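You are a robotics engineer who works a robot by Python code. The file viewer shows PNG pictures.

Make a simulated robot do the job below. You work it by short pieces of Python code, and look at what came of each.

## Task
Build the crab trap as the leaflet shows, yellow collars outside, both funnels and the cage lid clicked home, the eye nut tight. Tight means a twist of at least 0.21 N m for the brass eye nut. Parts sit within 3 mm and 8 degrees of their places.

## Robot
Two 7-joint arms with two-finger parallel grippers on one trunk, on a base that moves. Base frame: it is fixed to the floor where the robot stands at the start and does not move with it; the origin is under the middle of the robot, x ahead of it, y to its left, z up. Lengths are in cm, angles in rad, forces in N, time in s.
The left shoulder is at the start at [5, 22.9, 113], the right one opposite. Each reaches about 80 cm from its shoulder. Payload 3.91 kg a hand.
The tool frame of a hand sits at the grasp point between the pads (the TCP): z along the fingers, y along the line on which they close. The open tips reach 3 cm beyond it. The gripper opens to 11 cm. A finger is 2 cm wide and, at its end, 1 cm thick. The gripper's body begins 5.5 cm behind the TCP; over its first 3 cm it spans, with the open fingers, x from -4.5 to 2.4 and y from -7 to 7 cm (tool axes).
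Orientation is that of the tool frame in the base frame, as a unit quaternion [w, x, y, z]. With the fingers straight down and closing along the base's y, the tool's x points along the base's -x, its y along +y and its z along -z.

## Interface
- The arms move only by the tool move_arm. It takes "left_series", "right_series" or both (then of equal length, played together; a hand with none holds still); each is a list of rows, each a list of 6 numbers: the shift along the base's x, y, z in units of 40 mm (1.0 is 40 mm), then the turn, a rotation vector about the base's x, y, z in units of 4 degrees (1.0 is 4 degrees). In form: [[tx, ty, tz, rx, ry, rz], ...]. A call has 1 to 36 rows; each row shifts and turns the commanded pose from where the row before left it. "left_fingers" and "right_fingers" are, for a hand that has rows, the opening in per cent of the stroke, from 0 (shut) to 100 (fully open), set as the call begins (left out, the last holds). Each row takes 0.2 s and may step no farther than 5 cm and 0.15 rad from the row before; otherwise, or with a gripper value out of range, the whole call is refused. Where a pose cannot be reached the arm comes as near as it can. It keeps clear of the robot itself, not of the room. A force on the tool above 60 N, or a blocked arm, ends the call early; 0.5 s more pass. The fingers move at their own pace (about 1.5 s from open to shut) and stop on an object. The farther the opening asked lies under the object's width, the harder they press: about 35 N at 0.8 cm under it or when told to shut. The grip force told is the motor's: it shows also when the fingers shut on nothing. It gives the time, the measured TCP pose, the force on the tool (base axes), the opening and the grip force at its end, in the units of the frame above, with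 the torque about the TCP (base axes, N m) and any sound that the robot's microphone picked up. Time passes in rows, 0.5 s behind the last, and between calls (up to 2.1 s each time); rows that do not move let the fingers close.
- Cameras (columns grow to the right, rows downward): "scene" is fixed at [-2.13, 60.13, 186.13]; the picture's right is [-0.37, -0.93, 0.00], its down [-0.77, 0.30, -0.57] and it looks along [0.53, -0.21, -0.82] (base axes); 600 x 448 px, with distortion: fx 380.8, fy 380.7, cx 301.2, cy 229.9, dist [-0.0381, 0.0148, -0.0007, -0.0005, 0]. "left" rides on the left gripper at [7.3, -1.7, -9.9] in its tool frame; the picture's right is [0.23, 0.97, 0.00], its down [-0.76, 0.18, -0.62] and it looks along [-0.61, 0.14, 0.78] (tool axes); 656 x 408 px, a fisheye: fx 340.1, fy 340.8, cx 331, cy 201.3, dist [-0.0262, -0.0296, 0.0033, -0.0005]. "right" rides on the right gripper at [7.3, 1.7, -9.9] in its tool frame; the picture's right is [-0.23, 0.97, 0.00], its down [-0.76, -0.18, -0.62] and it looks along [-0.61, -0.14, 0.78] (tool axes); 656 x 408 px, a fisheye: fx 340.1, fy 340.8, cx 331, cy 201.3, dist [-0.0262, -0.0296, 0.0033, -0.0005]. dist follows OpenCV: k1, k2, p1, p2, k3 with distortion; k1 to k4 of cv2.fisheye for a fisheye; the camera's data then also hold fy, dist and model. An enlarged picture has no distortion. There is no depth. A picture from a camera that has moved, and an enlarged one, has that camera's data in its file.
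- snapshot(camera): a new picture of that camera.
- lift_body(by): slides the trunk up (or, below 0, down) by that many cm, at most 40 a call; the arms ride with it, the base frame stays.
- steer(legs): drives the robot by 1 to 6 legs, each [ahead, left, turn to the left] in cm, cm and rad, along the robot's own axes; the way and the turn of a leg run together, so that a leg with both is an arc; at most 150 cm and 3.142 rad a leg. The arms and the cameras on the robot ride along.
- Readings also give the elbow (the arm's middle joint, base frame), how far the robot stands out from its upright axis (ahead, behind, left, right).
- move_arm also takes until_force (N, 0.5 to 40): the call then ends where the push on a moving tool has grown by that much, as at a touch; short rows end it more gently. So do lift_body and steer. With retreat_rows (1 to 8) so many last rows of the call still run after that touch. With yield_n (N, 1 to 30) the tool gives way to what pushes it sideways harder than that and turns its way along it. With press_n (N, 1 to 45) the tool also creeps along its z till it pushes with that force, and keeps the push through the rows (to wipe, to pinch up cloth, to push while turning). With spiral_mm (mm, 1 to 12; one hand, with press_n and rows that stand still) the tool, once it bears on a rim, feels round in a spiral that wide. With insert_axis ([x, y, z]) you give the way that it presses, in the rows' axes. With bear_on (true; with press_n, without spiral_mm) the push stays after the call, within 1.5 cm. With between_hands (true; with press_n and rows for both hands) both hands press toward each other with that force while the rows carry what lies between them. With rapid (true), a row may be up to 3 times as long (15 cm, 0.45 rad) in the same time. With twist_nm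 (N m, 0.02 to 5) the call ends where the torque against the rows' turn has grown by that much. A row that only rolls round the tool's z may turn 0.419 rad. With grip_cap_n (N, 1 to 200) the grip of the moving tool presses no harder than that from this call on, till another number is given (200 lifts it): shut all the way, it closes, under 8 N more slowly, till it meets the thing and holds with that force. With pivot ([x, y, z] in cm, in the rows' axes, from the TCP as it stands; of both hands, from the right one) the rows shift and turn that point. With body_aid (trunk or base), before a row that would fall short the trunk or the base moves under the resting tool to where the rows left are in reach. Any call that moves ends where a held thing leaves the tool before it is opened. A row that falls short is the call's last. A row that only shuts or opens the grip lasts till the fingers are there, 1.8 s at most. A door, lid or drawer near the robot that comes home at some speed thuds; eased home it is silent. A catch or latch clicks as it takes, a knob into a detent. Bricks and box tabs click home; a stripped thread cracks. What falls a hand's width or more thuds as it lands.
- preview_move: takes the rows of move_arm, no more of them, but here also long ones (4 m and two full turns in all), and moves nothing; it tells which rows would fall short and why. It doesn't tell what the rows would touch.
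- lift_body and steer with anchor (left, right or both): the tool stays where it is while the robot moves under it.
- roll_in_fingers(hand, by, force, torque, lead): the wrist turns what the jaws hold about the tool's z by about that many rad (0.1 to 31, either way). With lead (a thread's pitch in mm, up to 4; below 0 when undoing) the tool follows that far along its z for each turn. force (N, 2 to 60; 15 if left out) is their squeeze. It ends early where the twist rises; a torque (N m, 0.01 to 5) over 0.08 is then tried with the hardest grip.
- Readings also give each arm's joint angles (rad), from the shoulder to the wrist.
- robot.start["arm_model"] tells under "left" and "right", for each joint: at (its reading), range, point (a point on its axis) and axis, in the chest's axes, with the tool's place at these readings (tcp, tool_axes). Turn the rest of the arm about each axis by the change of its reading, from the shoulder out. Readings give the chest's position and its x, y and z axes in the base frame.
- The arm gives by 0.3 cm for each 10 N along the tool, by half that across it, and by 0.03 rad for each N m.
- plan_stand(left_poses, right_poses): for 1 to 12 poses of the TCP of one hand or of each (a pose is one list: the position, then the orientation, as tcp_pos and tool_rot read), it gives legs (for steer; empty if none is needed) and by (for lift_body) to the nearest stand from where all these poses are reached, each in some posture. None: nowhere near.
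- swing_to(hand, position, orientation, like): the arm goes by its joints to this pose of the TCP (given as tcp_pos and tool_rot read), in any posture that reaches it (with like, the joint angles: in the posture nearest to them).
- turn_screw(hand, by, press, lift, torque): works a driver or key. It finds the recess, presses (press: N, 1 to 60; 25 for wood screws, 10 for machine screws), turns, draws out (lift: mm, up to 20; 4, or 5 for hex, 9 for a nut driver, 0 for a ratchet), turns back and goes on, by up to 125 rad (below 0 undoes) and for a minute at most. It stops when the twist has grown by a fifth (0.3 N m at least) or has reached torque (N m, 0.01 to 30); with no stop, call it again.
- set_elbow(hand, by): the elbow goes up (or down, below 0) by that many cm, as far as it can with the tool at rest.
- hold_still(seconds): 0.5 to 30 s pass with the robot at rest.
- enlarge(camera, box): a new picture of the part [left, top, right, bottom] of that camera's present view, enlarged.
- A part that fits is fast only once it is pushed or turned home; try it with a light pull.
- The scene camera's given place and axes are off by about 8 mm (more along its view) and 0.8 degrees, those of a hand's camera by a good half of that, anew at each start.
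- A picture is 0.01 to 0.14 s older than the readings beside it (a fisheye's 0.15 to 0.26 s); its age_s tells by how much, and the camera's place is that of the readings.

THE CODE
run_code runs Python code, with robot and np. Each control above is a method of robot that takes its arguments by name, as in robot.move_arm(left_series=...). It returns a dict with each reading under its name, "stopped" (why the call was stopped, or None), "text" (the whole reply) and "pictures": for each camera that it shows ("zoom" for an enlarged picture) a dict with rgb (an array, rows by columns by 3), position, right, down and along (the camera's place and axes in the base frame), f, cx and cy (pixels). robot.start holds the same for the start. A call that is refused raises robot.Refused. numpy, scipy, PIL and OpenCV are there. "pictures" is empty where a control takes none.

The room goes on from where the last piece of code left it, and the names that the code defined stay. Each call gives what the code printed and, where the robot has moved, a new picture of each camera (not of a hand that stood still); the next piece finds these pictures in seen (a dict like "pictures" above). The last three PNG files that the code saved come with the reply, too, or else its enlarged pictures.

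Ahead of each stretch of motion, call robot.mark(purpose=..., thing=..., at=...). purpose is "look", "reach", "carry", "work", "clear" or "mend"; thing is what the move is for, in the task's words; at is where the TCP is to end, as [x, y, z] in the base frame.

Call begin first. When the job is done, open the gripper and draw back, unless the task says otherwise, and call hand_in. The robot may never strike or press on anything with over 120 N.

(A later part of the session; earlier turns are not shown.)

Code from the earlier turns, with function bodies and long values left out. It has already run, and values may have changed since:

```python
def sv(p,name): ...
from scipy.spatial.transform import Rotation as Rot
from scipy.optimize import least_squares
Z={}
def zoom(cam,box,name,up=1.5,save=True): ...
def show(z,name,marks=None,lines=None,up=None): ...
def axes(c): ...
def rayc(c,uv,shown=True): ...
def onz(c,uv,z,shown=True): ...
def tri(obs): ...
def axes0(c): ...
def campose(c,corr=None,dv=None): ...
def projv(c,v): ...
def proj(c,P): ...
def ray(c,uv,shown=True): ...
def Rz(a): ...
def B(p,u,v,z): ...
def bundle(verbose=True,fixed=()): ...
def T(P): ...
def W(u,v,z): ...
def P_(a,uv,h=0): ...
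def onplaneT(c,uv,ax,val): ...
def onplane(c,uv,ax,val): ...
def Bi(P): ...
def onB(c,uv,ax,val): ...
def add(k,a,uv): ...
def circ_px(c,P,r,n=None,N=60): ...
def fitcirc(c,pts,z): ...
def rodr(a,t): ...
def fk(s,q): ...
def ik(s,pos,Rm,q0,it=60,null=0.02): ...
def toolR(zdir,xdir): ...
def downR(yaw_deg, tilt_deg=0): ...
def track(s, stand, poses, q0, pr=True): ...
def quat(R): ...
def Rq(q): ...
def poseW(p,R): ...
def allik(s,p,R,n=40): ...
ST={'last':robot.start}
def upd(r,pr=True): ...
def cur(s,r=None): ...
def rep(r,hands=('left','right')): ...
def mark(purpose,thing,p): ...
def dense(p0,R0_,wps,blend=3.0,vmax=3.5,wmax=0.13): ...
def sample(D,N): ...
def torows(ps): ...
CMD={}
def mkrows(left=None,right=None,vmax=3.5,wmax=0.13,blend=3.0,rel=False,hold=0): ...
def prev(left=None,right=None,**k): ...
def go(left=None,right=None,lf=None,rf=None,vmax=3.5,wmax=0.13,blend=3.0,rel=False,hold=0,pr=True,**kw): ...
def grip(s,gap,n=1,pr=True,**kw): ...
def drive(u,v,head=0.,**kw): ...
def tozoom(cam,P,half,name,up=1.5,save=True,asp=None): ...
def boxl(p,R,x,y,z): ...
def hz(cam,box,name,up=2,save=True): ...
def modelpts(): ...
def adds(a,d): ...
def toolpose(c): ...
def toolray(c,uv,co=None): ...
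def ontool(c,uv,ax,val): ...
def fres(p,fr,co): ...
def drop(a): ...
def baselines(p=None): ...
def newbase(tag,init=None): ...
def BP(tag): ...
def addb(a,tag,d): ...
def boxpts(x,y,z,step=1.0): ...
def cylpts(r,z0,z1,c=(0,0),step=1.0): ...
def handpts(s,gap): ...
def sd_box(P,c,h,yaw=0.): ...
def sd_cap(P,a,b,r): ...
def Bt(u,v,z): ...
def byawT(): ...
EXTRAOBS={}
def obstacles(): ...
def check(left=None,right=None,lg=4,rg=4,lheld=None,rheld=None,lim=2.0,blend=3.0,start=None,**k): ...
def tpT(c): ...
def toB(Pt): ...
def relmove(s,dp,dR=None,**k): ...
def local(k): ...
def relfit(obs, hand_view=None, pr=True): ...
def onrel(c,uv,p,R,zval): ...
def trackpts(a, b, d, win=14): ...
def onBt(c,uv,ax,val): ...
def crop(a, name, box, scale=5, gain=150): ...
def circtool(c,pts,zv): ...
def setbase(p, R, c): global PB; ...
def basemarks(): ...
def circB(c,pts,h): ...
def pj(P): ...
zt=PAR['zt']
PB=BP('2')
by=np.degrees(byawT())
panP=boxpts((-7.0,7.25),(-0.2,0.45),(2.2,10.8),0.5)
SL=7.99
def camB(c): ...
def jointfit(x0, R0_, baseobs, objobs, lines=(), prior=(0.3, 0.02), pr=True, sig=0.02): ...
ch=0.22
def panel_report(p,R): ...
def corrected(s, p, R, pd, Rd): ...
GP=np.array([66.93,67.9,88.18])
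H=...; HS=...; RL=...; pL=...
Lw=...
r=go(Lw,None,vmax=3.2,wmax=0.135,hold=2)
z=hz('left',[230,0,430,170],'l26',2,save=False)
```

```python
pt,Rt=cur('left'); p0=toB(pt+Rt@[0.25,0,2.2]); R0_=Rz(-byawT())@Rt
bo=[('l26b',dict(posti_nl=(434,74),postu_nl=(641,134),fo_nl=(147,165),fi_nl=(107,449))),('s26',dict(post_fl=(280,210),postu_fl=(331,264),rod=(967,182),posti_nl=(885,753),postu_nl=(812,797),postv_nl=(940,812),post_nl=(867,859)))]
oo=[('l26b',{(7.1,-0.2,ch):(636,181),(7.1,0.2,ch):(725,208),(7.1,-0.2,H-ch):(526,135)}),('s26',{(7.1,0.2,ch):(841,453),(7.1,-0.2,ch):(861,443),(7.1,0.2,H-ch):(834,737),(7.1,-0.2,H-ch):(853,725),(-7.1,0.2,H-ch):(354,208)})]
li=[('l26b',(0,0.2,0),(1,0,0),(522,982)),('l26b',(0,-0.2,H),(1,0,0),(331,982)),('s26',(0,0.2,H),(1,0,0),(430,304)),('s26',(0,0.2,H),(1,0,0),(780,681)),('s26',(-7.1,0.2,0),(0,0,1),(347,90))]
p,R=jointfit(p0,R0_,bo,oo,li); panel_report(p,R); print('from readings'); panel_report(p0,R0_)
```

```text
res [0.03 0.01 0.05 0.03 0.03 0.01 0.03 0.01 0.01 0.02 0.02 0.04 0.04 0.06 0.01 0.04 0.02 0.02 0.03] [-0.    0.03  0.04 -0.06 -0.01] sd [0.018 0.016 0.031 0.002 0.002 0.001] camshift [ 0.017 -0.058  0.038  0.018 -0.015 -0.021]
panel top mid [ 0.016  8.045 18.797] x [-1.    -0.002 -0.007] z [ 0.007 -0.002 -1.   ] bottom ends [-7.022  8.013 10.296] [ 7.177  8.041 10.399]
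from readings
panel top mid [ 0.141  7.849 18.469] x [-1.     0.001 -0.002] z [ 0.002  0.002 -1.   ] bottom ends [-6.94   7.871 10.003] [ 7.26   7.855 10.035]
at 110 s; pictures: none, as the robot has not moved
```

```python
pb=p+R@[0,0,H]; pc,Rc=CMD['left']; d=Rz(byawT())@[-pb[0],SL-pb[1],0]; print(d)
r=go(left=[(pc+d+[0,0,-0.35],Rc,0),(pc+d+[0,0,-2.2],Rc)],vmax=0.25,rel=True,until_force=4)
if not r['stopped']:
    pn,Rn=CMD['left']; Rn2=Rot.from_rotvec([0,0.004,0]).as_matrix()@Rn
    r=go(left=[(pn+[0.03,0,-7.6],Rn2)],vmax=0.6,rel=True,until_force=6)
```

```text
[-0.079 -0.033  0.   ]
t 112.1 stopped: None chest [ 33.952   4.932 113.26 ]
 left: p[78.53 11.69 95.42] x[-0.999  0.046 -0.002] z[ 0.002  0.002 -1.   ] F[ 0.   0.  -0.7] M[0.   0.01 0.03] gap 0.33 grip 35.1 q[ 1.49  0.45 -1.43  1.72 -1.63  1.69 -1.92] el[ 68.  39. 111.]
 | left joints allow a turn about the tool's z of: [1.047, -4.887]
t 116.2 stopped: stopped in row 15 (left hand): the force on the tool changed by as much as was asked; the commanded pose now lies on the row's line, as far along as the tool got chest [ 33.943   4.935 113.25 ]
 left: p[78.72 11.7  88.29] x[-0.999  0.046 -0.002] z[ 0.002 -0.    -1.   ] F[-0.5  0.2  1.3] M[-0.01 -0.02 -0.01] gap 0.33 grip 35.2 q[ 1.37  0.45 -1.51  1.7  -1.75  1.57 -1.94] el[ 67.  39. 108.]
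 | left joints allow a turn about the tool's z of: [1.047, -5.061] / stopped in row 15 (left hand): the force on the tool changed by as much as was asked; the commanded pose now lies on the row's line, as far along as the tool got
at 116 s; pictures: scene, left
```

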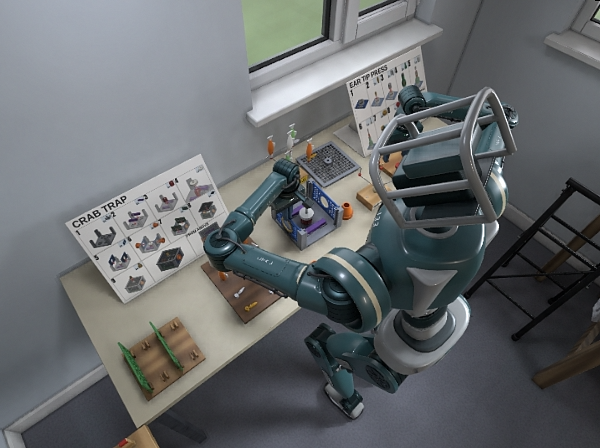

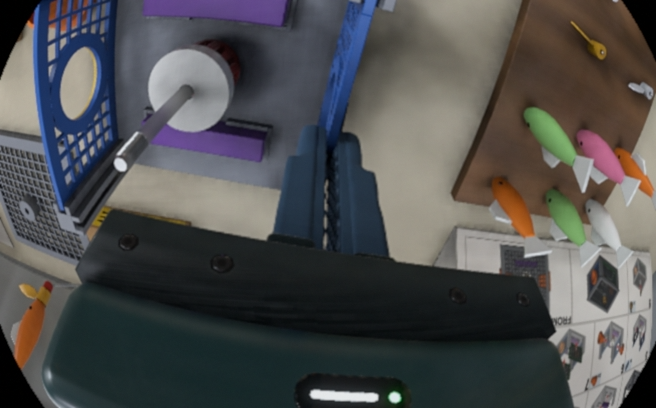

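```python
from scipy.spatial import cKDTree
print('funB',T(fitcirc(Z['l23'],[(915,989),(897,1140),(820,1062),(989,1066)],zt+5)[0]),T(fitcirc(Z['l23'],[(890,782),(1000,830),(1040,935),(790,812)],zt)[0]),T(onz(Z['s23'],(1022,668),zt+5)))
EXTRAOBS['pL']=lambda P:sd_box(P,Bt(0,SL,5),(7.1,0.2,4.25),byawT())
s45=np.sqrt(0.5)
def handover(giver,O):
    sg=1 if giver=='right' else -1     # narrow end points to -v for a right giver
    a=np.array([0,-sg*s45,s45]); O=np.asarray(O,float)
    Rg=toolR(-a,[-1,0,0]); pg=O+3.25*a
    zr=np.array([0,-sg*s45,-s45]); Rr=toolR(zr,a); pr=O+0.0*a-1.8*zr
    return pg,Rg,pr,Rr,a,zr
def handgap(pl,Rl,gl,pr,Rr,gr):
    A=handpts('left',gl); Bq=handpts('right',gr); out={}
    for k,v in A.items():
        t=cKDTree(v@Rl.T+pl)
        for k2,v2 in Bq.items():
            d=t.query(v2@Rr.T+pr)[0].min()
            if d<4: out[k+'-'+k2]=round(float(d),1)
    return out
O1=np.array([68,4,97.]); pg,Rg,pr,Rr,a,zr=handover('right',O1)
print(handgap(pr,Rr,7.2,pg,Rg,6.6))
st=(34,4.95,0,113); qL=np.array(ST['last']['left_joint angles']); qR=np.array(ST['last']['right_joint angles'])
FB=np.array([71.95,-9.42,zt+3.25]); by=np.degrees(byawT())
INS=Bt(0,9.7,6.9); BK=downR(by+90,-25)
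track('right',st,[('preB',FB+[0,0,10],downR(90)),('B',FB,downR(90)),('up',FB+[0,0,14],downR(100)),('give',pg,Rg),('back',pg+7*a,Rg),('brace',Bt(0,-11,8),BK)],qR)
track('left',st,[('up',(76,15,98),downR(-150)),('pre',pr-7*zr,Rr),('take',pr,Rr),('preins',Bt(0,14,7),downR(by-90)),('ins',INS,downR(by-90))],qL)
print(handgap(INS,downR(by-90),5.6,Bt(0,-8.5,5.1)-BK@[1,0,3],BK,4.8))
```

```text
funB [72.003 -9.42  81.86 ] [71.795 -9.457 76.86 ] [71.882 -9.401 81.86 ]
{'finger-finger': 2.4, 'body-finger': 2.5}
preB         err 0.00 worst 0.00 q [ 1.37  0.76 -1.48  2.08 -1.72  1.6  -0.26] elbow [ 62. -38. 108.]
B            err 0.00 worst 0.00 q [ 1.21  0.73 -1.61  1.98 -1.93  1.42 -0.29] elbow [ 62. -37. 104.]
up           err 0.00 worst 0.00 q [ 1.48  0.76 -1.46  2.09 -1.61  1.64 -0.42] elbow [ 63. -38. 111.]
give         err 0.00 worst 0.00 q [ 1.29  0.86 -1.27  2.26 -1.48  0.98 -1.82] elbow [ 60. -40. 108.]
back         err 0.00 worst 0.00 q [ 1.35  1.02 -1.15  2.27 -1.24  1.08 -1.94] elbow [ 57. -43. 110.]
brace        err 0.00 worst 0.00 q [ 1.21  0.84 -1.47  1.85 -1.61  1.1  -0.57] elbow [ 60. -40. 105.]
up           err 0.00 worst 0.00 q [ 1.53  0.57 -1.39  1.87 -1.56  1.73 -1.32] elbow [ 66.  43. 112.]
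pre          err 0.00 worst 0.00 q [ 1.33  0.91 -1.16  2.26 -1.35  1.07 -0.27] elbow [ 59.  51. 109.]
take         err 0.00 worst 0.00 q [ 1.27  0.75 -1.29  2.23 -1.59  0.98 -0.16] elbow [ 62.  48. 106.]
preins       err 0.00 worst 0.00 q [ 1.36  0.61 -1.63  1.75 -1.77  1.43 -0.46] elbow [ 65.  44. 107.]
ins          err 0.00 worst 0.00 q [ 1.36  0.49 -1.63  1.7  -1.77  1.44 -0.39] elbow [ 67.  41. 107.]
{}
at 116 s; pictures: none, as the robot has not moved
```

```python
mark('clear','second blue panel',(78.7,11.7,94))
r=grip('left',2.6,pr=False)
pL,RL=cur('left'); pR,RR=cur('right')
FB=np.array([71.9,-9.42,zt+3.28])
WL=pr-8*zr
Lw=[(pL+[0,0,6],RL,3),((73,16,100),downR(-130,-20),5),(WL,Rr)]
Rw=[((71,-11.5,100),downR(105),5),(FB+[0,0,9],downR(90),3),(FB,downR(90))]
check(Lw,Rw,7.2,7.0); prev(Lw,Rw,vmax=2.0)
```

```text
left close: []
right close: []
rows 19 preview: every row is in reach
at 117 s; pictures: scene, left
```

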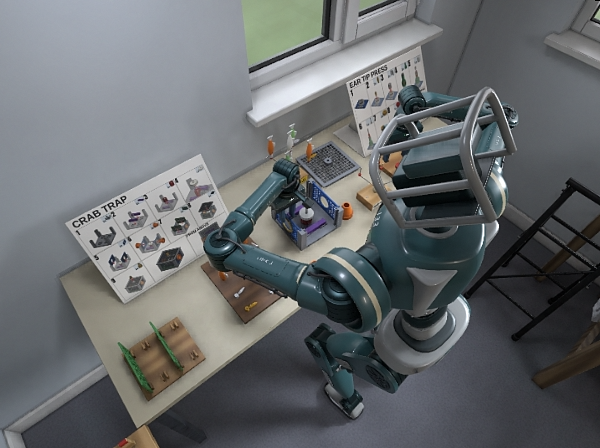

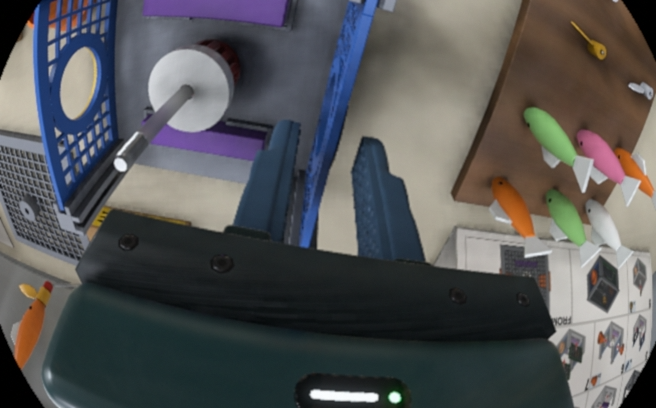

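```python
def mutual(Lw,Rw,gl,gr,**k):
    rows,PS=mkrows(Lw,Rw,**k); n=len(list(PS.values())[0]); worst={}
    for i in range(n):
        a=PS['left'][i] if 'left' in PS else cur('left'); b=PS['right'][i] if 'right' in PS else cur('right')
        for k_,d in handgap(a[0],a[1],gl,b[0],b[1],gr).items(): worst[k_]=min(worst.get(k_,9),d)
    print('hands near:',worst); return worst
w=mutual(Lw,Rw,7.2,7,vmax=2.0)
if not w:
    mark('reach','funnel',FB)
    r=go(Lw,Rw,lf=7.2,rf=7.0,vmax=2.0,hold=1)
```

```text
hands near: {}
t 121.3 stopped: None chest [ 34.01    5.007 113.41 ]
 left: p[ 67.88  10.94 103.94] x[-0.001 -0.702  0.712] z[-0.003 -0.712 -0.702] F[-0.4  0.6 -0.1] M[-0.01  0.    0.01] gap 7.2 grip 0.1 q[ 1.32  0.94 -1.14  2.26 -1.32  1.08 -0.3 ] el[ 58.  52. 109.]
 right: p[72.03 -9.56 80.13] x[-0.003  1.     0.006] z[-0.002  0.006 -1.   ] F[ 0.8  0.8 -0.7] M[ 0.05  0.02 -0.04] gap 7.01 grip 0.1 q[ 1.19  0.74 -1.6   1.98 -1.94  1.42 -0.3 ] el[ 62. -37. 104.]
 | left joints allow a turn about the tool's z of: [2.618, -3.316] / right joints allow a turn about the tool's z of: [3.665, -2.793]
at 121 s; pictures: scene, right, left
```

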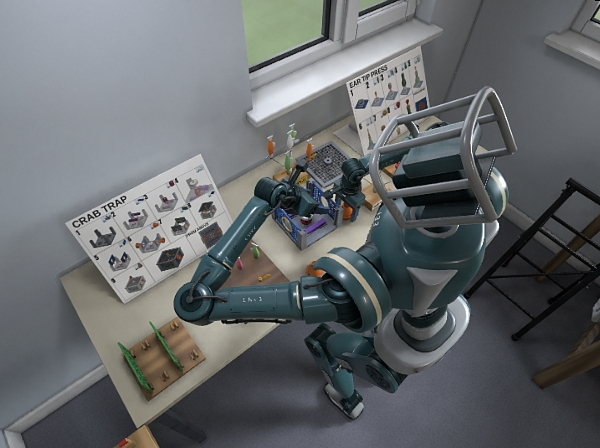

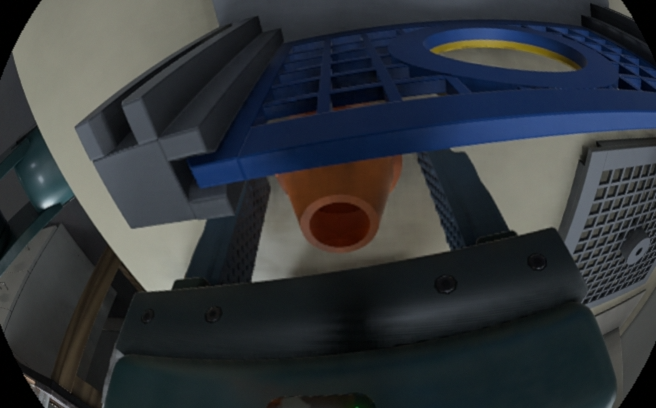

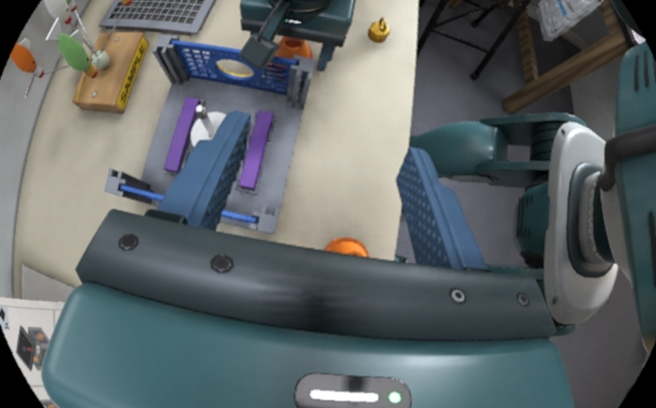

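```python
r=grip('right',4.9)
pR,RR=cur('right')
funG=np.vstack([cylpts(2.8,2.05,3.25,step=0.5),cylpts(1.4,-1.75,-1.7,step=0.5)])
mid=Rot.from_rotvec(0.5*Rot.from_matrix(Rg@downR(90).T).as_rotvec()).as_matrix()@downR(90)
Rw=[(pR+[0,0,11],RR,4),((69.5,-6,98),mid,5),(pg,Rg)]
check(None,Rw,rg=5.6,rheld=funG); w=mutual(None,Rw,7.2,5.6); prev(None,Rw,vmax=2.5)
if not w:
    mark('carry','funnel',pg)
    r=go(None,Rw,vmax=2.5,hold=2)
    z=hz('left',[240,20,420,200],'l27',1.5)
    z=hz('right',[240,70,440,270],'r27',1.5)
```

```text
t 122.1 stopped: None chest [ 34.01    5.007 113.41 ]
 right: p[72.04 -9.56 80.11] x[-0.003  1.     0.006] z[-0.002  0.006 -1.   ] F[ 0.5 -0.4 -0.3] M[ 0.03 -0.01  0.03] gap 5.41 grip 20.2 q[ 1.19  0.74 -1.6   1.98 -1.94  1.42 -0.3 ] el[ 62. -37. 104.]
 | right joints allow a turn about the tool's z of: [3.665, -2.793]
right close: [('postnr', 1.9, 'held', [72, -9, 89]), ('newrig', 1.9, 'wrist', [72, -10, 80])]
hands near: {'finger-finger': 3.5}
rows 19 preview: every row is in reach
at 122 s; pictures: scene, right
```

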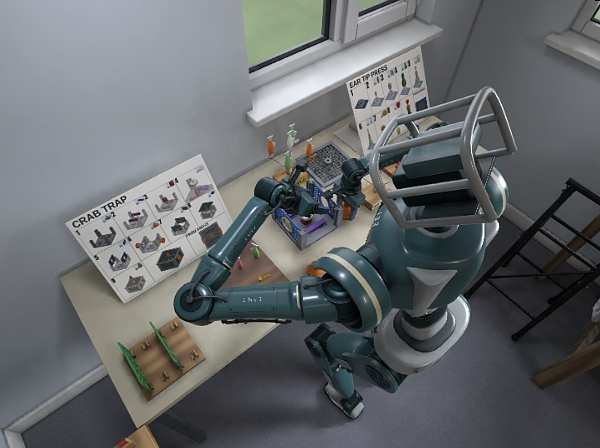

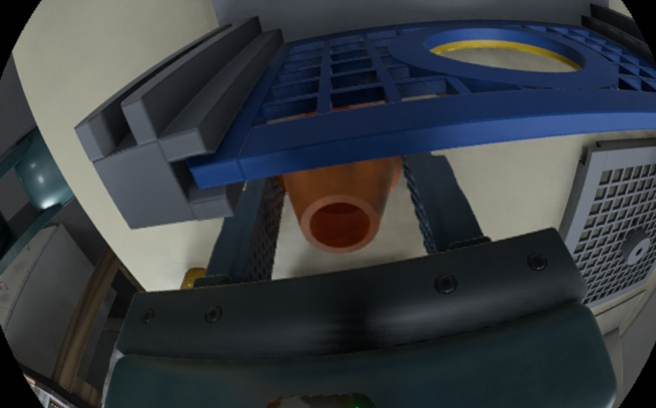

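```python
mark('carry','funnel',pg)
r=go(None,Rw,vmax=2.5,hold=2)
z=hz('left',[230,0,430,200],'l27',1.5)
z=hz('right',[240,70,440,270],'r27',1.5)
```

```text
t 126.4 stopped: None chest [ 34.01    5.007 113.43 ]
 right: p[67.95  1.78 99.41] x[-1.     0.005 -0.005] z[ 0.007  0.705 -0.709] F[-0.3 -0.3  0.9] M[-0.01  0.    0.  ] gap 5.41 grip 20.4 q[ 1.24  0.85 -1.23  2.26 -1.52  1.   -1.8 ] el[ 60. -40. 107.]
 | right joints allow a turn about the tool's z of: [4.712, -1.222]
at 126 s; pictures: scene, right, l27.png, r27.png
```

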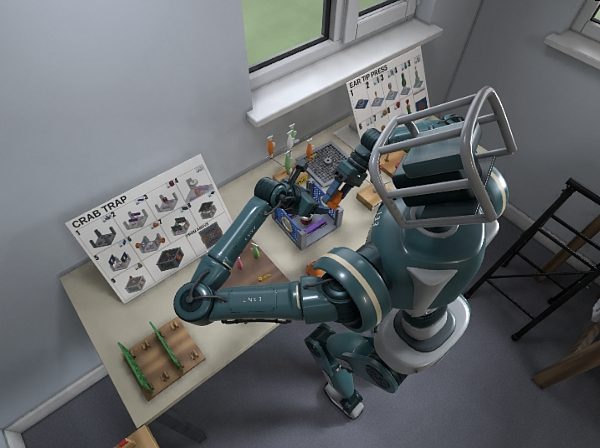

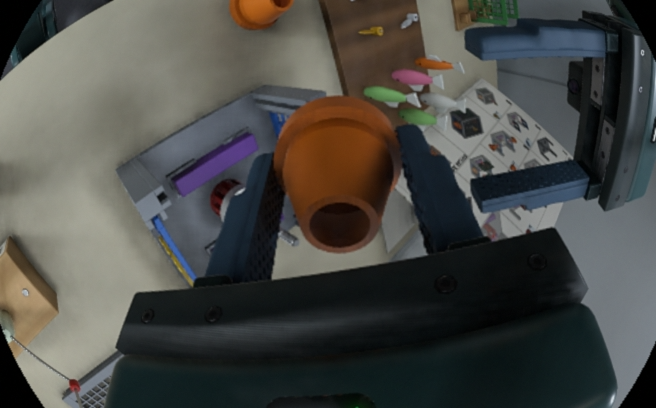

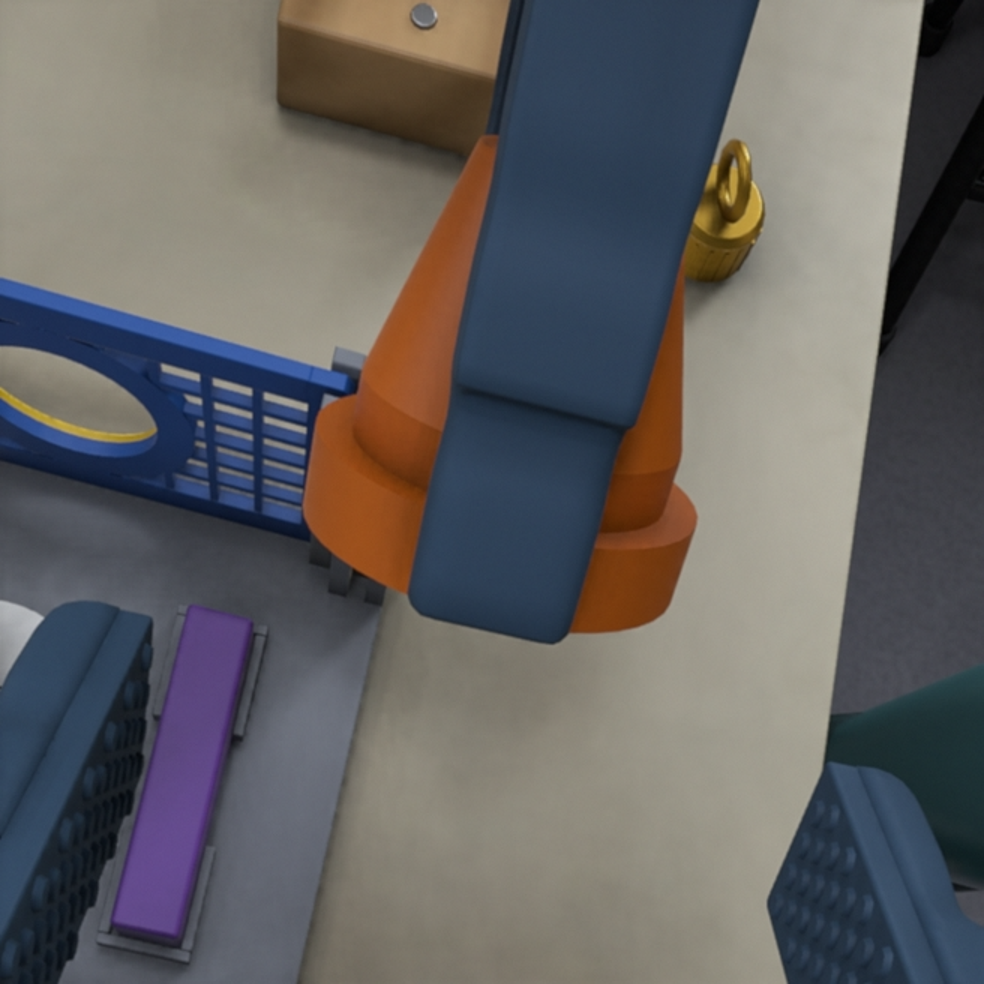

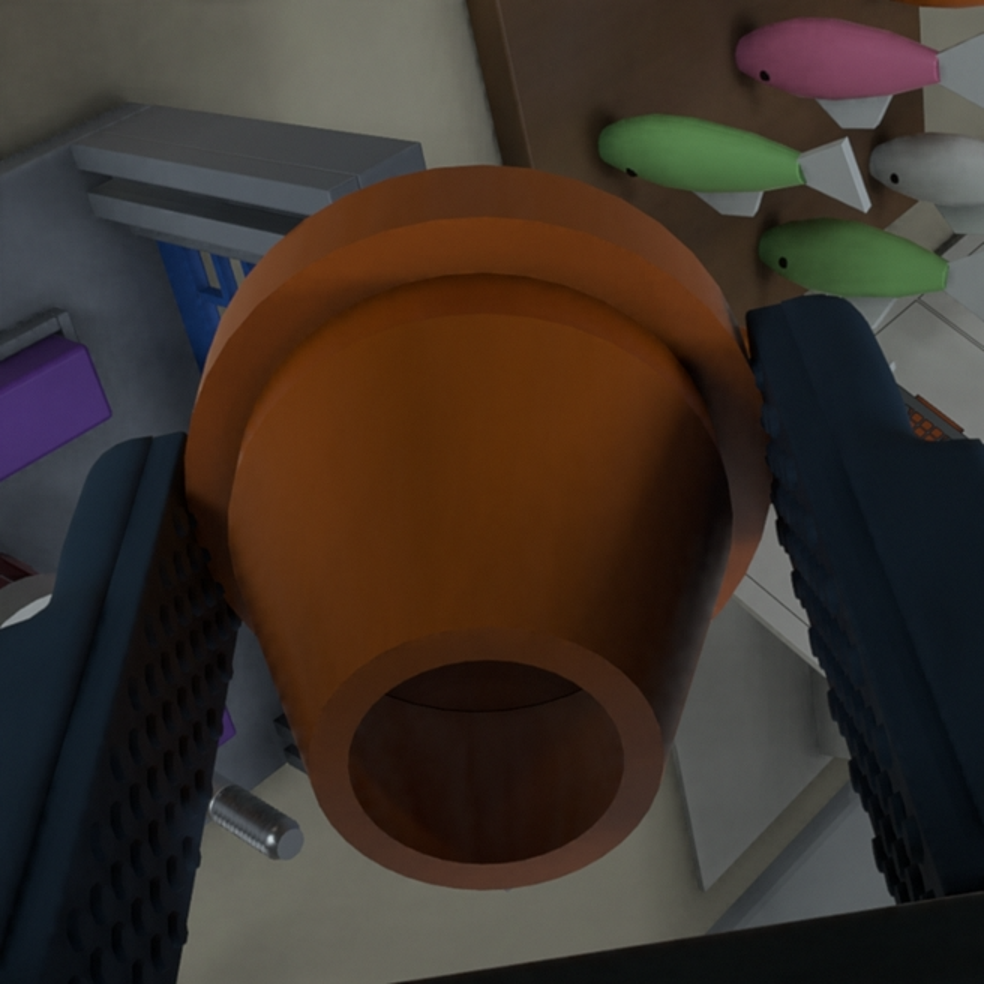

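```python
def fitfunnel(c,rings,c0,n0,pri=0.03):
    # rings: list of (offset along the axis from the wide face, radius, pixels); in the tool's frame
    n0=np.asarray(n0,float); tt=np.linspace(0,2*np.pi,720)
    e1=np.cross(n0,[0,1,0]); e1/=np.linalg.norm(e1); e2=np.cross(n0,e1)
    rays=[(off,r,toolray(c,uv)) for off,r,ps in rings for uv in ps]
    def res(x):
        Rx=Rot.from_rotvec(x[3]*e1+x[4]*e2).as_matrix(); n=Rx@n0; a=Rx@e1; b=Rx@e2; out=[]
        for off,r,(o,d) in rays:
            P=x[:3]+off*n+r*(np.outer(np.cos(tt),a)+np.outer(np.sin(tt),b))
            out.append(np.linalg.norm(np.cross(P-o,d),axis=1).min()/0.02)
        return np.r_[out,x[3:]/pri,(x[:3]-c0)/0.3]
    s=least_squares(res,np.r_[c0,0,0],loss='soft_l1',diff_step=None,x_scale=[1,1,1,.1,.1])
    x=s.x; print('res',np.round(res(x)[:len(rays)]*0.02,2))
    return x[:3],Rot.from_rotvec(x[3]*e1+x[4]*e2).as_matrix()@n0
c=Z['r27']
print('shoulder',circtool(c,[(485,217),(300,277),(660,280),(187,470),(770,480)],2.05),'face',circtool(c,[(480,165),(320,212),(640,213)],3.25),'tip',circtool(c,[(487,630),(487,889),(310,760),(665,760)],-1.75),'neck',circtool(c,[(485,273),(330,320),(640,325)],2.05))
pR,RR=cur('right'); pL,RL=cur('left')
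c0=RL.T@(pR+RR@[0.1,0,3.25]-pL); n0=RL.T@(-RR[:,2]); print('by readings',c0,n0)
cf,nf=fitfunnel(Z['l27'],[(1.2,2.75,[(316,420),(340,399),(696,517),(650,536),(600,536),(400,487),(345,458)]),(0,2.75,[(304,508),(340,556),(400,589),(590,632),(650,620)]),(2.0,2.3,[(360,390),(420,425),(630,474),(675,462)])],c0,n0); print(cf,nf)
```

```text
shoulder (array([0.153, 0.003, 2.05 ]), np.float64(2.753058415710691)) face (array([0.279, 0.039, 3.25 ]), np.float64(2.651149496227646)) tip (array([ 0.182,  0.023, -1.75 ]), np.float64(1.3331001262379027)) neck (array([0.213, 0.031, 2.05 ]), np.float64(2.2298884064213156))
by readings [-0.053 -0.008  9.687] [1.    0.004 0.006]
res [0.   0.   0.   0.08 0.08 0.05 0.02 0.01 0.   0.   0.03 0.01 0.12 0.08 0.06 0.  ]
[0.088 0.038 9.615] [1.    0.003 0.023]
at 126 s; pictures: none, as the robot has not moved
```

```python
pc,Rc=CMD['left']; pt=pc+Rc@[0.06,0.02,7.85]
mark('reach','funnel',pt)
r=go(left=[(pt,Rc)],vmax=1.3,rel=True,hold=1)
z=hz('left',[230,20,430,220],'l28',1.5)
```

```text
t 128.6 stopped: None chest [ 34.01    5.007 113.43 ]
 left: p[68.07  5.36 98.22] x[-0.    -0.703  0.711] z[-0.004 -0.711 -0.703] F[-0.3  0.7  0.2] M[-0.    0.02 -0.01] gap 7.2 grip 0.0 q[ 1.24  0.75 -1.27  2.23 -1.6   0.99 -0.18] el[ 61.  48. 106.]
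 | left joints allow a turn about the tool's z of: [2.793, -3.142]
at 129 s; pictures: scene, left, l28.png
```

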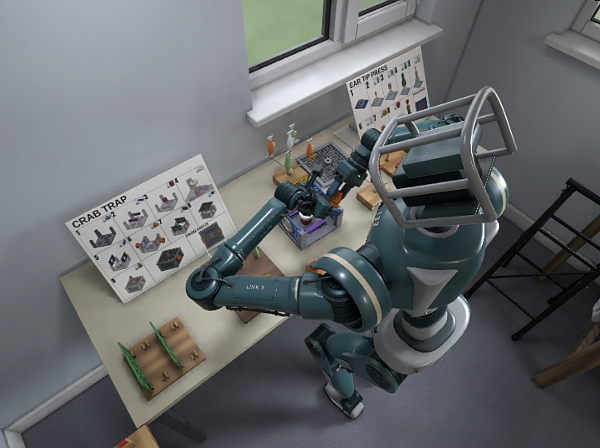

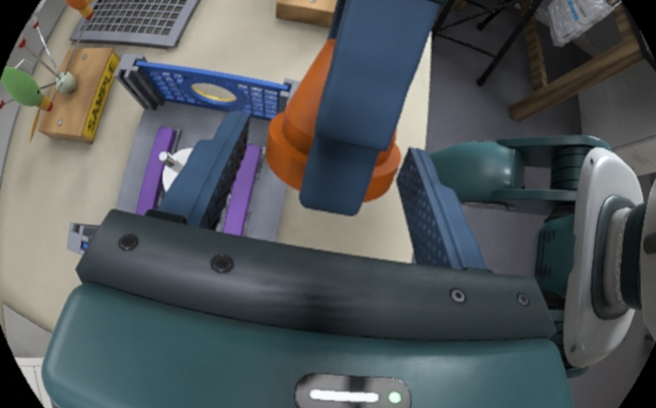

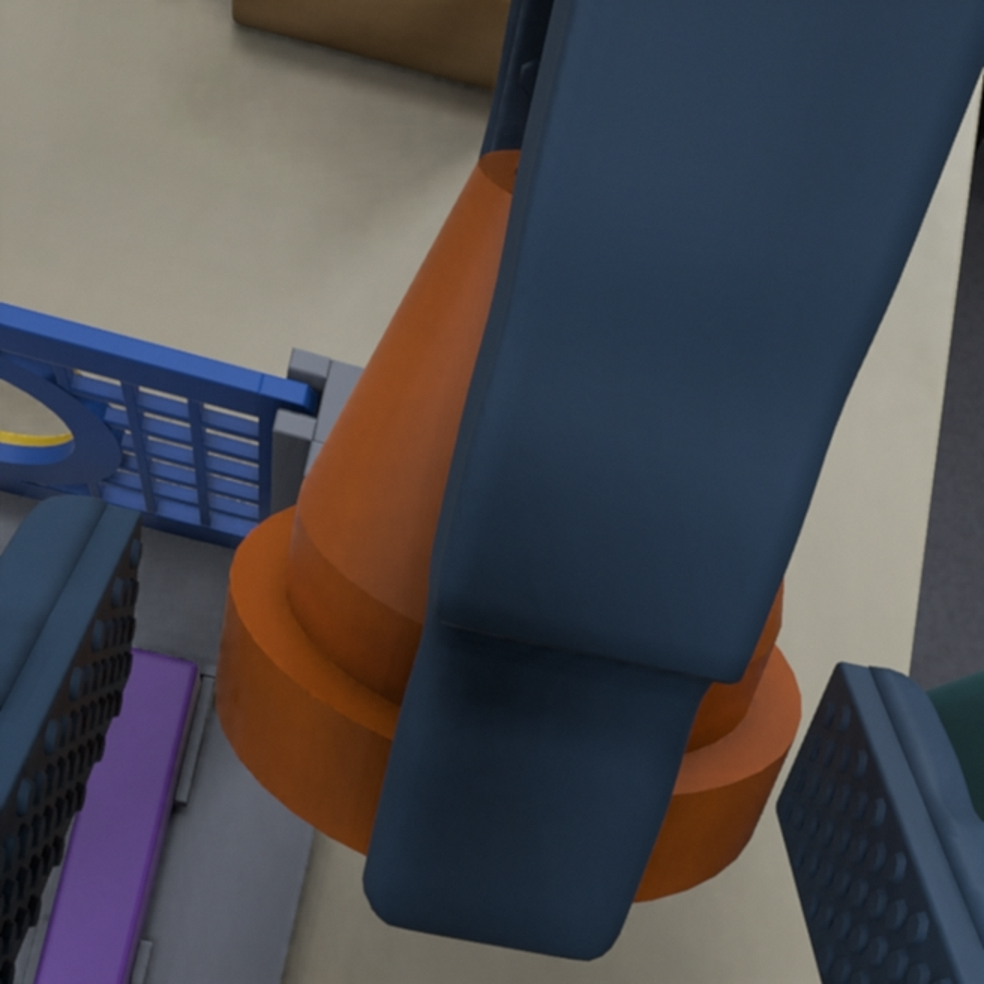

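```python
cf,nf=fitfunnel(Z['l28'],[(1.25,2.75,[(229,580),(260,522),(280,670),(385,738),(680,793),(770,765),(801,705)]),(0,2.75,[(217,700),(280,805),(365,855),(640,901),(730,862)])],np.array([0,0,1.8]),[1,0,0]); print(cf,nf)
if abs(cf[0])<0.2 and abs(cf[1])<0.25:
    r=grip('left',0); print(T(r['right_ft_force']))
    mark('clear','funnel',cur('right')[0]+7*a)
    r=grip('right',6.8); rep(r,('left',))
```

```text
res [0.02 0.01 0.01 0.   0.02 0.04 0.   0.01 0.01 0.04 0.02 0.  ]
[0.044 0.126 1.909] [ 1.    -0.001 -0.017]
t 129.7 stopped: None chest [ 34.01    5.007 113.43 ]
 left: p[67.9   5.37 98.35] x[ 0.002 -0.702  0.712] z[-0.001 -0.712 -0.702] F[-2.6 -1.4  0.5] M[ 0.02  0.02 -0.09] gap 5.4 grip 34.5 q[ 1.24  0.76 -1.27  2.23 -1.6   0.99 -0.17] el[ 62.  48. 106.]
 | left joints allow a turn about the tool's z of: [2.793, -3.142]
[ 2.616  2.059 -1.3  ]
t 130.4 stopped: None chest [ 34.01    5.007 113.43 ]
 right: p[67.97  1.8  99.4 ] x[-1.     0.005 -0.005] z[ 0.007  0.705 -0.709] F[0.1 0.3 0. ] M[ 0.02  0.   -0.02] gap 6.83 grip 0.1 q[ 1.24  0.85 -1.23  2.26 -1.52  1.   -1.8 ] el[ 60. -40. 107.]
 | right joints allow a turn about the tool's z of: [4.712, -1.222]
t 130.4 stopped: None chest [ 34.01    5.007 113.43 ]
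 left: p[67.92  5.31 98.5 ] x[ 0.005 -0.703  0.711] z[ 0.003 -0.711 -0.703] F[ 0.6  0.6 -0.5] M[-0.01 -0.01  0.01] gap 5.4 grip 35.1 q[ 1.24  0.76 -1.27  2.23 -1.6   0.99 -0.16] el[ 61.  48. 106.]
 | right joints allow a turn about the tool's z of: [4.712, -1.222]
at 130 s; pictures: scene, right, left
```

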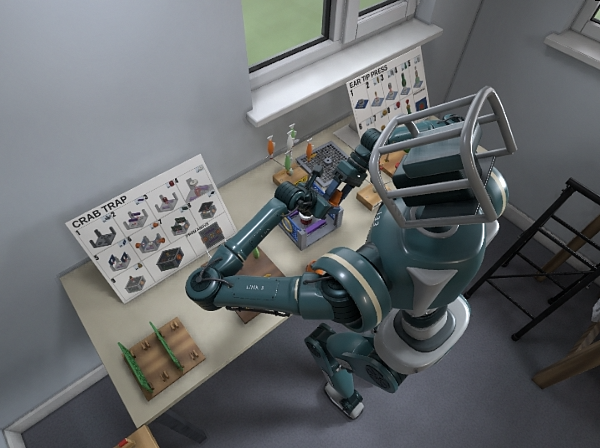

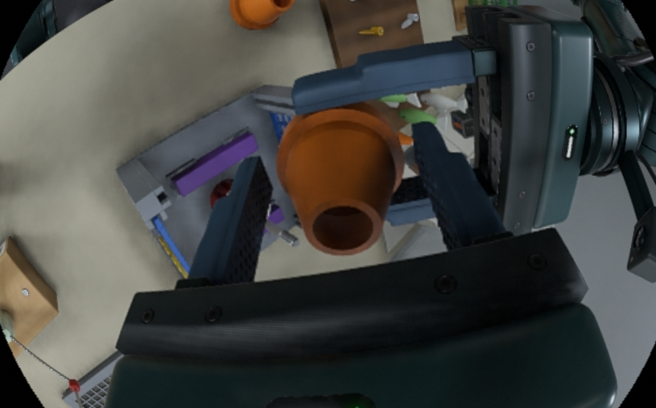

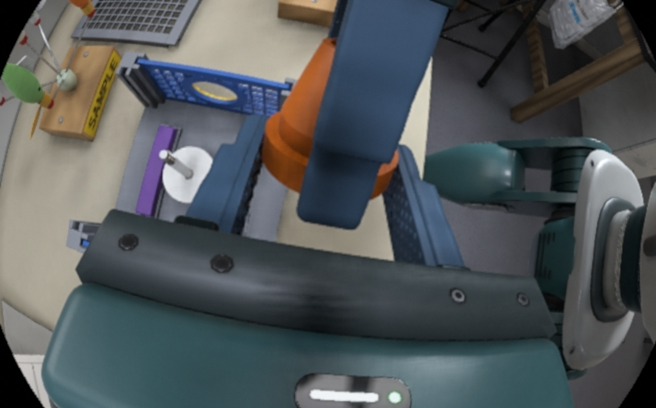

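```python
pR,RR=cur('right'); pL,RL=cur('left'); by=np.degrees(byawT())
s=Z['s25']; P=np.array([onBt(s,uv,1,-7.79) for uv in [(636,181),(631,205),(655,262),(700,303),(715,275),(690,215),(660,188)]])[:,[0,2]]
q=np.linalg.lstsq(np.c_[2*P,np.ones(len(P))],(P**2).sum(1),rcond=None)[0]; print('hole',q[:2],np.sqrt(q[2]+q[0]**2+q[1]**2))
HZ=5.25
BK=downR(by+90,-25); PBK=Bt(0,-8.47-0.15,HZ)-BK@[0.97,0,3]; ev=Rz(byawT())@[0,1,0]
PRE=Bt(0,8.47+5.0+0.7,HZ+1.9); RI=downR(by-90)
ax=np.linspace(0,1,6); funH=np.vstack([np.c_[np.full(30,x),r_*np.cos(np.linspace(0,6.28,30)),1.9+r_*np.sin(np.linspace(0,6.28,30))] for x,r_ in [(0,2.75),(1.25,2.75),(2,2.3),(3.5,1.8),(5,1.35)]])
Rw=[(pR+8*a,RR,3),((74,-10,101),downR(120,-30),4),(PBK+[0,-1.5,6],BK,3),(PBK-1.0*ev,BK,0.8),(PBK,BK)]
Lw=[(pL+[0,0.01,0],RL,0),((72,15,97),downR(-90,-20),5),(PRE+[0,0.5,7],RI,3),(PRE,RI)]
Rw1=[(pR+7*a,RR)]
check(None,Rw,rg=4.9); check(Lw,None,lg=5.5,lheld=funH)
mark('clear','funnel',pR+7*a)
r=go(None,Rw1,vmax=2.5,pr=False)
Rw=Rw[1:]; Lw=Lw[1:]
w=mutual(Lw,Rw,5.5,6.8,vmax=2.0); prev(Lw,Rw,vmax=2.0)
```

```text
hole [-0.272  5.56 ] 2.172749520144374
right close: [('newrig', -0.1, 'wrist', [78, -7, 84]), ('pR', 0.4, 'finger', [78, -7, 84])]
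left close: [('pL', 1.0, 'held', [79, 18, 84])]
hands near: {}
rows 20 preview: every row is in reach
at 132 s; pictures: scene, right
```

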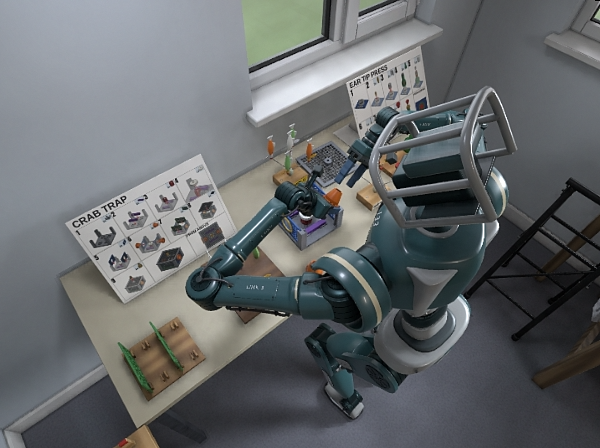

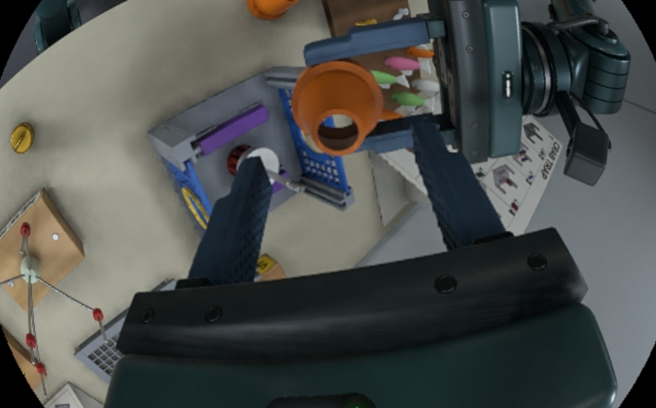

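```python
pins=[T(onz(Z['s_right'],p,87.75)) for p in [(28,608),(182,509),(342,633),(188,740)]]; print(pins, onplaneT(Z['s_right'],(38,552),0,pins[0][0]))
def newrig(P):
    d=np.minimum(sd_cap(P,(70.9,-23.2,79),(70.9,-23.2,94.3),0.5),sd_box(P,(70.9,-23,78.4),(4,5.5,1.5)))
    for q in pins: d=np.minimum(d,np.minimum(sd_cap(P,q,q+[0,0,4],0.5),sd_cap(P,q,(70.9,-23.2,82),0.2)))
    return d
EXTRAOBS['newrig']=newrig
HZ=5.3
BK=downR(by+90,-20); PBK=Bt(0,-8.47-0.15,HZ)-BK@[0.97,0,3]; PRE=Bt(0,8.47+5.0+0.7,HZ+1.9)
Rw=[((74,-9,101),downR(120,-28),4),(PBK+[0,-1.2,6],BK,3),(PBK-0.8*ev,BK,0.6),(PBK,BK)]
Lw=[((72,15,97),downR(-90,-20),5),(PRE+[0,0.5,7],RI,3),(PRE,RI)]
check(Lw,Rw,5.5,4.9,funH,lim=3); print(handgap(Bt(0,9.5,HZ+1.9),RI,5.5,PBK,BK,4.9)); w=mutual(Lw,Rw,5.5,6.8,vmax=2.0); prev(Lw,Rw,vmax=2.0)
```

```text
[array([ 76.004, -18.819,  87.75 ]), array([ 75.982, -28.524,  87.75 ]), array([ 66.333, -28.506,  87.75 ]), array([ 66.289, -18.763,  87.75 ])] [ 76.004 -18.718  91.288]
left close: [('pL', 1.0, 'held', [79, 18, 84])]
right close: [('postnr', 2.7, 'finger', [78, -7, 85]), ('postfr', 2.7, 'finger', [78, -7, 85]), ('pR', 0.4, 'finger', [78, -7, 85])]
{'cam-cam': 2.8}
hands near: {}
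rows 20 preview: every row is in reach
at 132 s; pictures: scene
```

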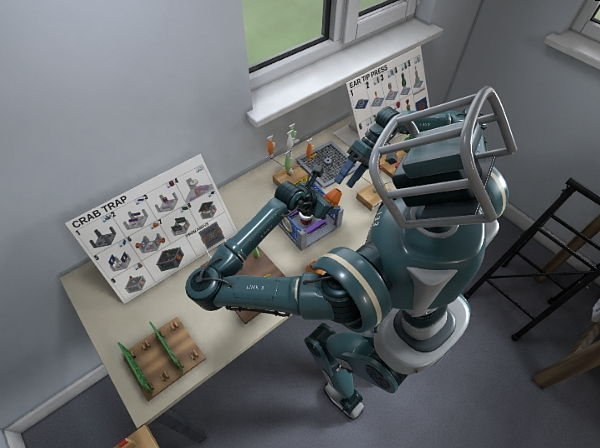

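```python
BK=downR(by+90,-24); PBK=Bt(0,-8.47-0.2,HZ)-BK@[0.97,0,3]
Rw=[((74,-9,101),downR(120,-30),4),(PBK+[0,-1.2,6],BK,3),(PBK-0.8*ev,BK,0.6),(PBK,BK)]
check(None,Rw,5.5,4.9,lim=3)
mark('carry','funnel',Bt(0,9.7,HZ+1.9))
r=go(Lw,Rw,rf=4.9,vmax=1.8,hold=2)
z=hz('left',[230,0,440,210],'l29',1.7,save=False); show(z,'l29',marks=basemarks())
z=tozoom('scene',B(PB,0,10,5),22,'s29',1.8,save=False); show(z,'s29',marks=basemarks())
```

```text
right close: [('postnr', 2.7, 'finger', [78, -7, 85]), ('postfr', 2.7, 'finger', [78, -7, 85]), ('newrig', 2.3, 'wrist', [78, -8, 85]), ('pR', 0.5, 'finger', [78, -7, 85])]
t 136.5 stopped: None chest [ 34.01    5.007 113.44 ]
 left: p[78.82 18.08 84.09] x[-0.049 -0.999  0.001] z[-0.002 -0.001 -1.   ] F[-0.3 -1.2 -0.4] M[0.02 0.03 0.  ] gap 5.4 grip 34.4 q[ 1.33  0.62 -1.59  1.74 -1.79  1.45 -0.48] el[ 65.  44. 107.]
 right: p[77.65 -6.93 84.33] x[0.042 0.911 0.41 ] z[ 0.022  0.41  -0.912] F[-0.3  0.2  0.4] M[-0.02  0.03 -0.03] gap 4.92 grip 0.1 q[ 1.25  0.83 -1.53  1.84 -1.62  1.07 -0.56] el[ 60. -39. 106.]
 | left joints allow a turn about the tool's z of: [2.443, -3.491] / right joints allow a turn about the tool's z of: [3.491, -2.443]
at 137 s; pictures: scene, right, left, l29.png, s29.png
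```

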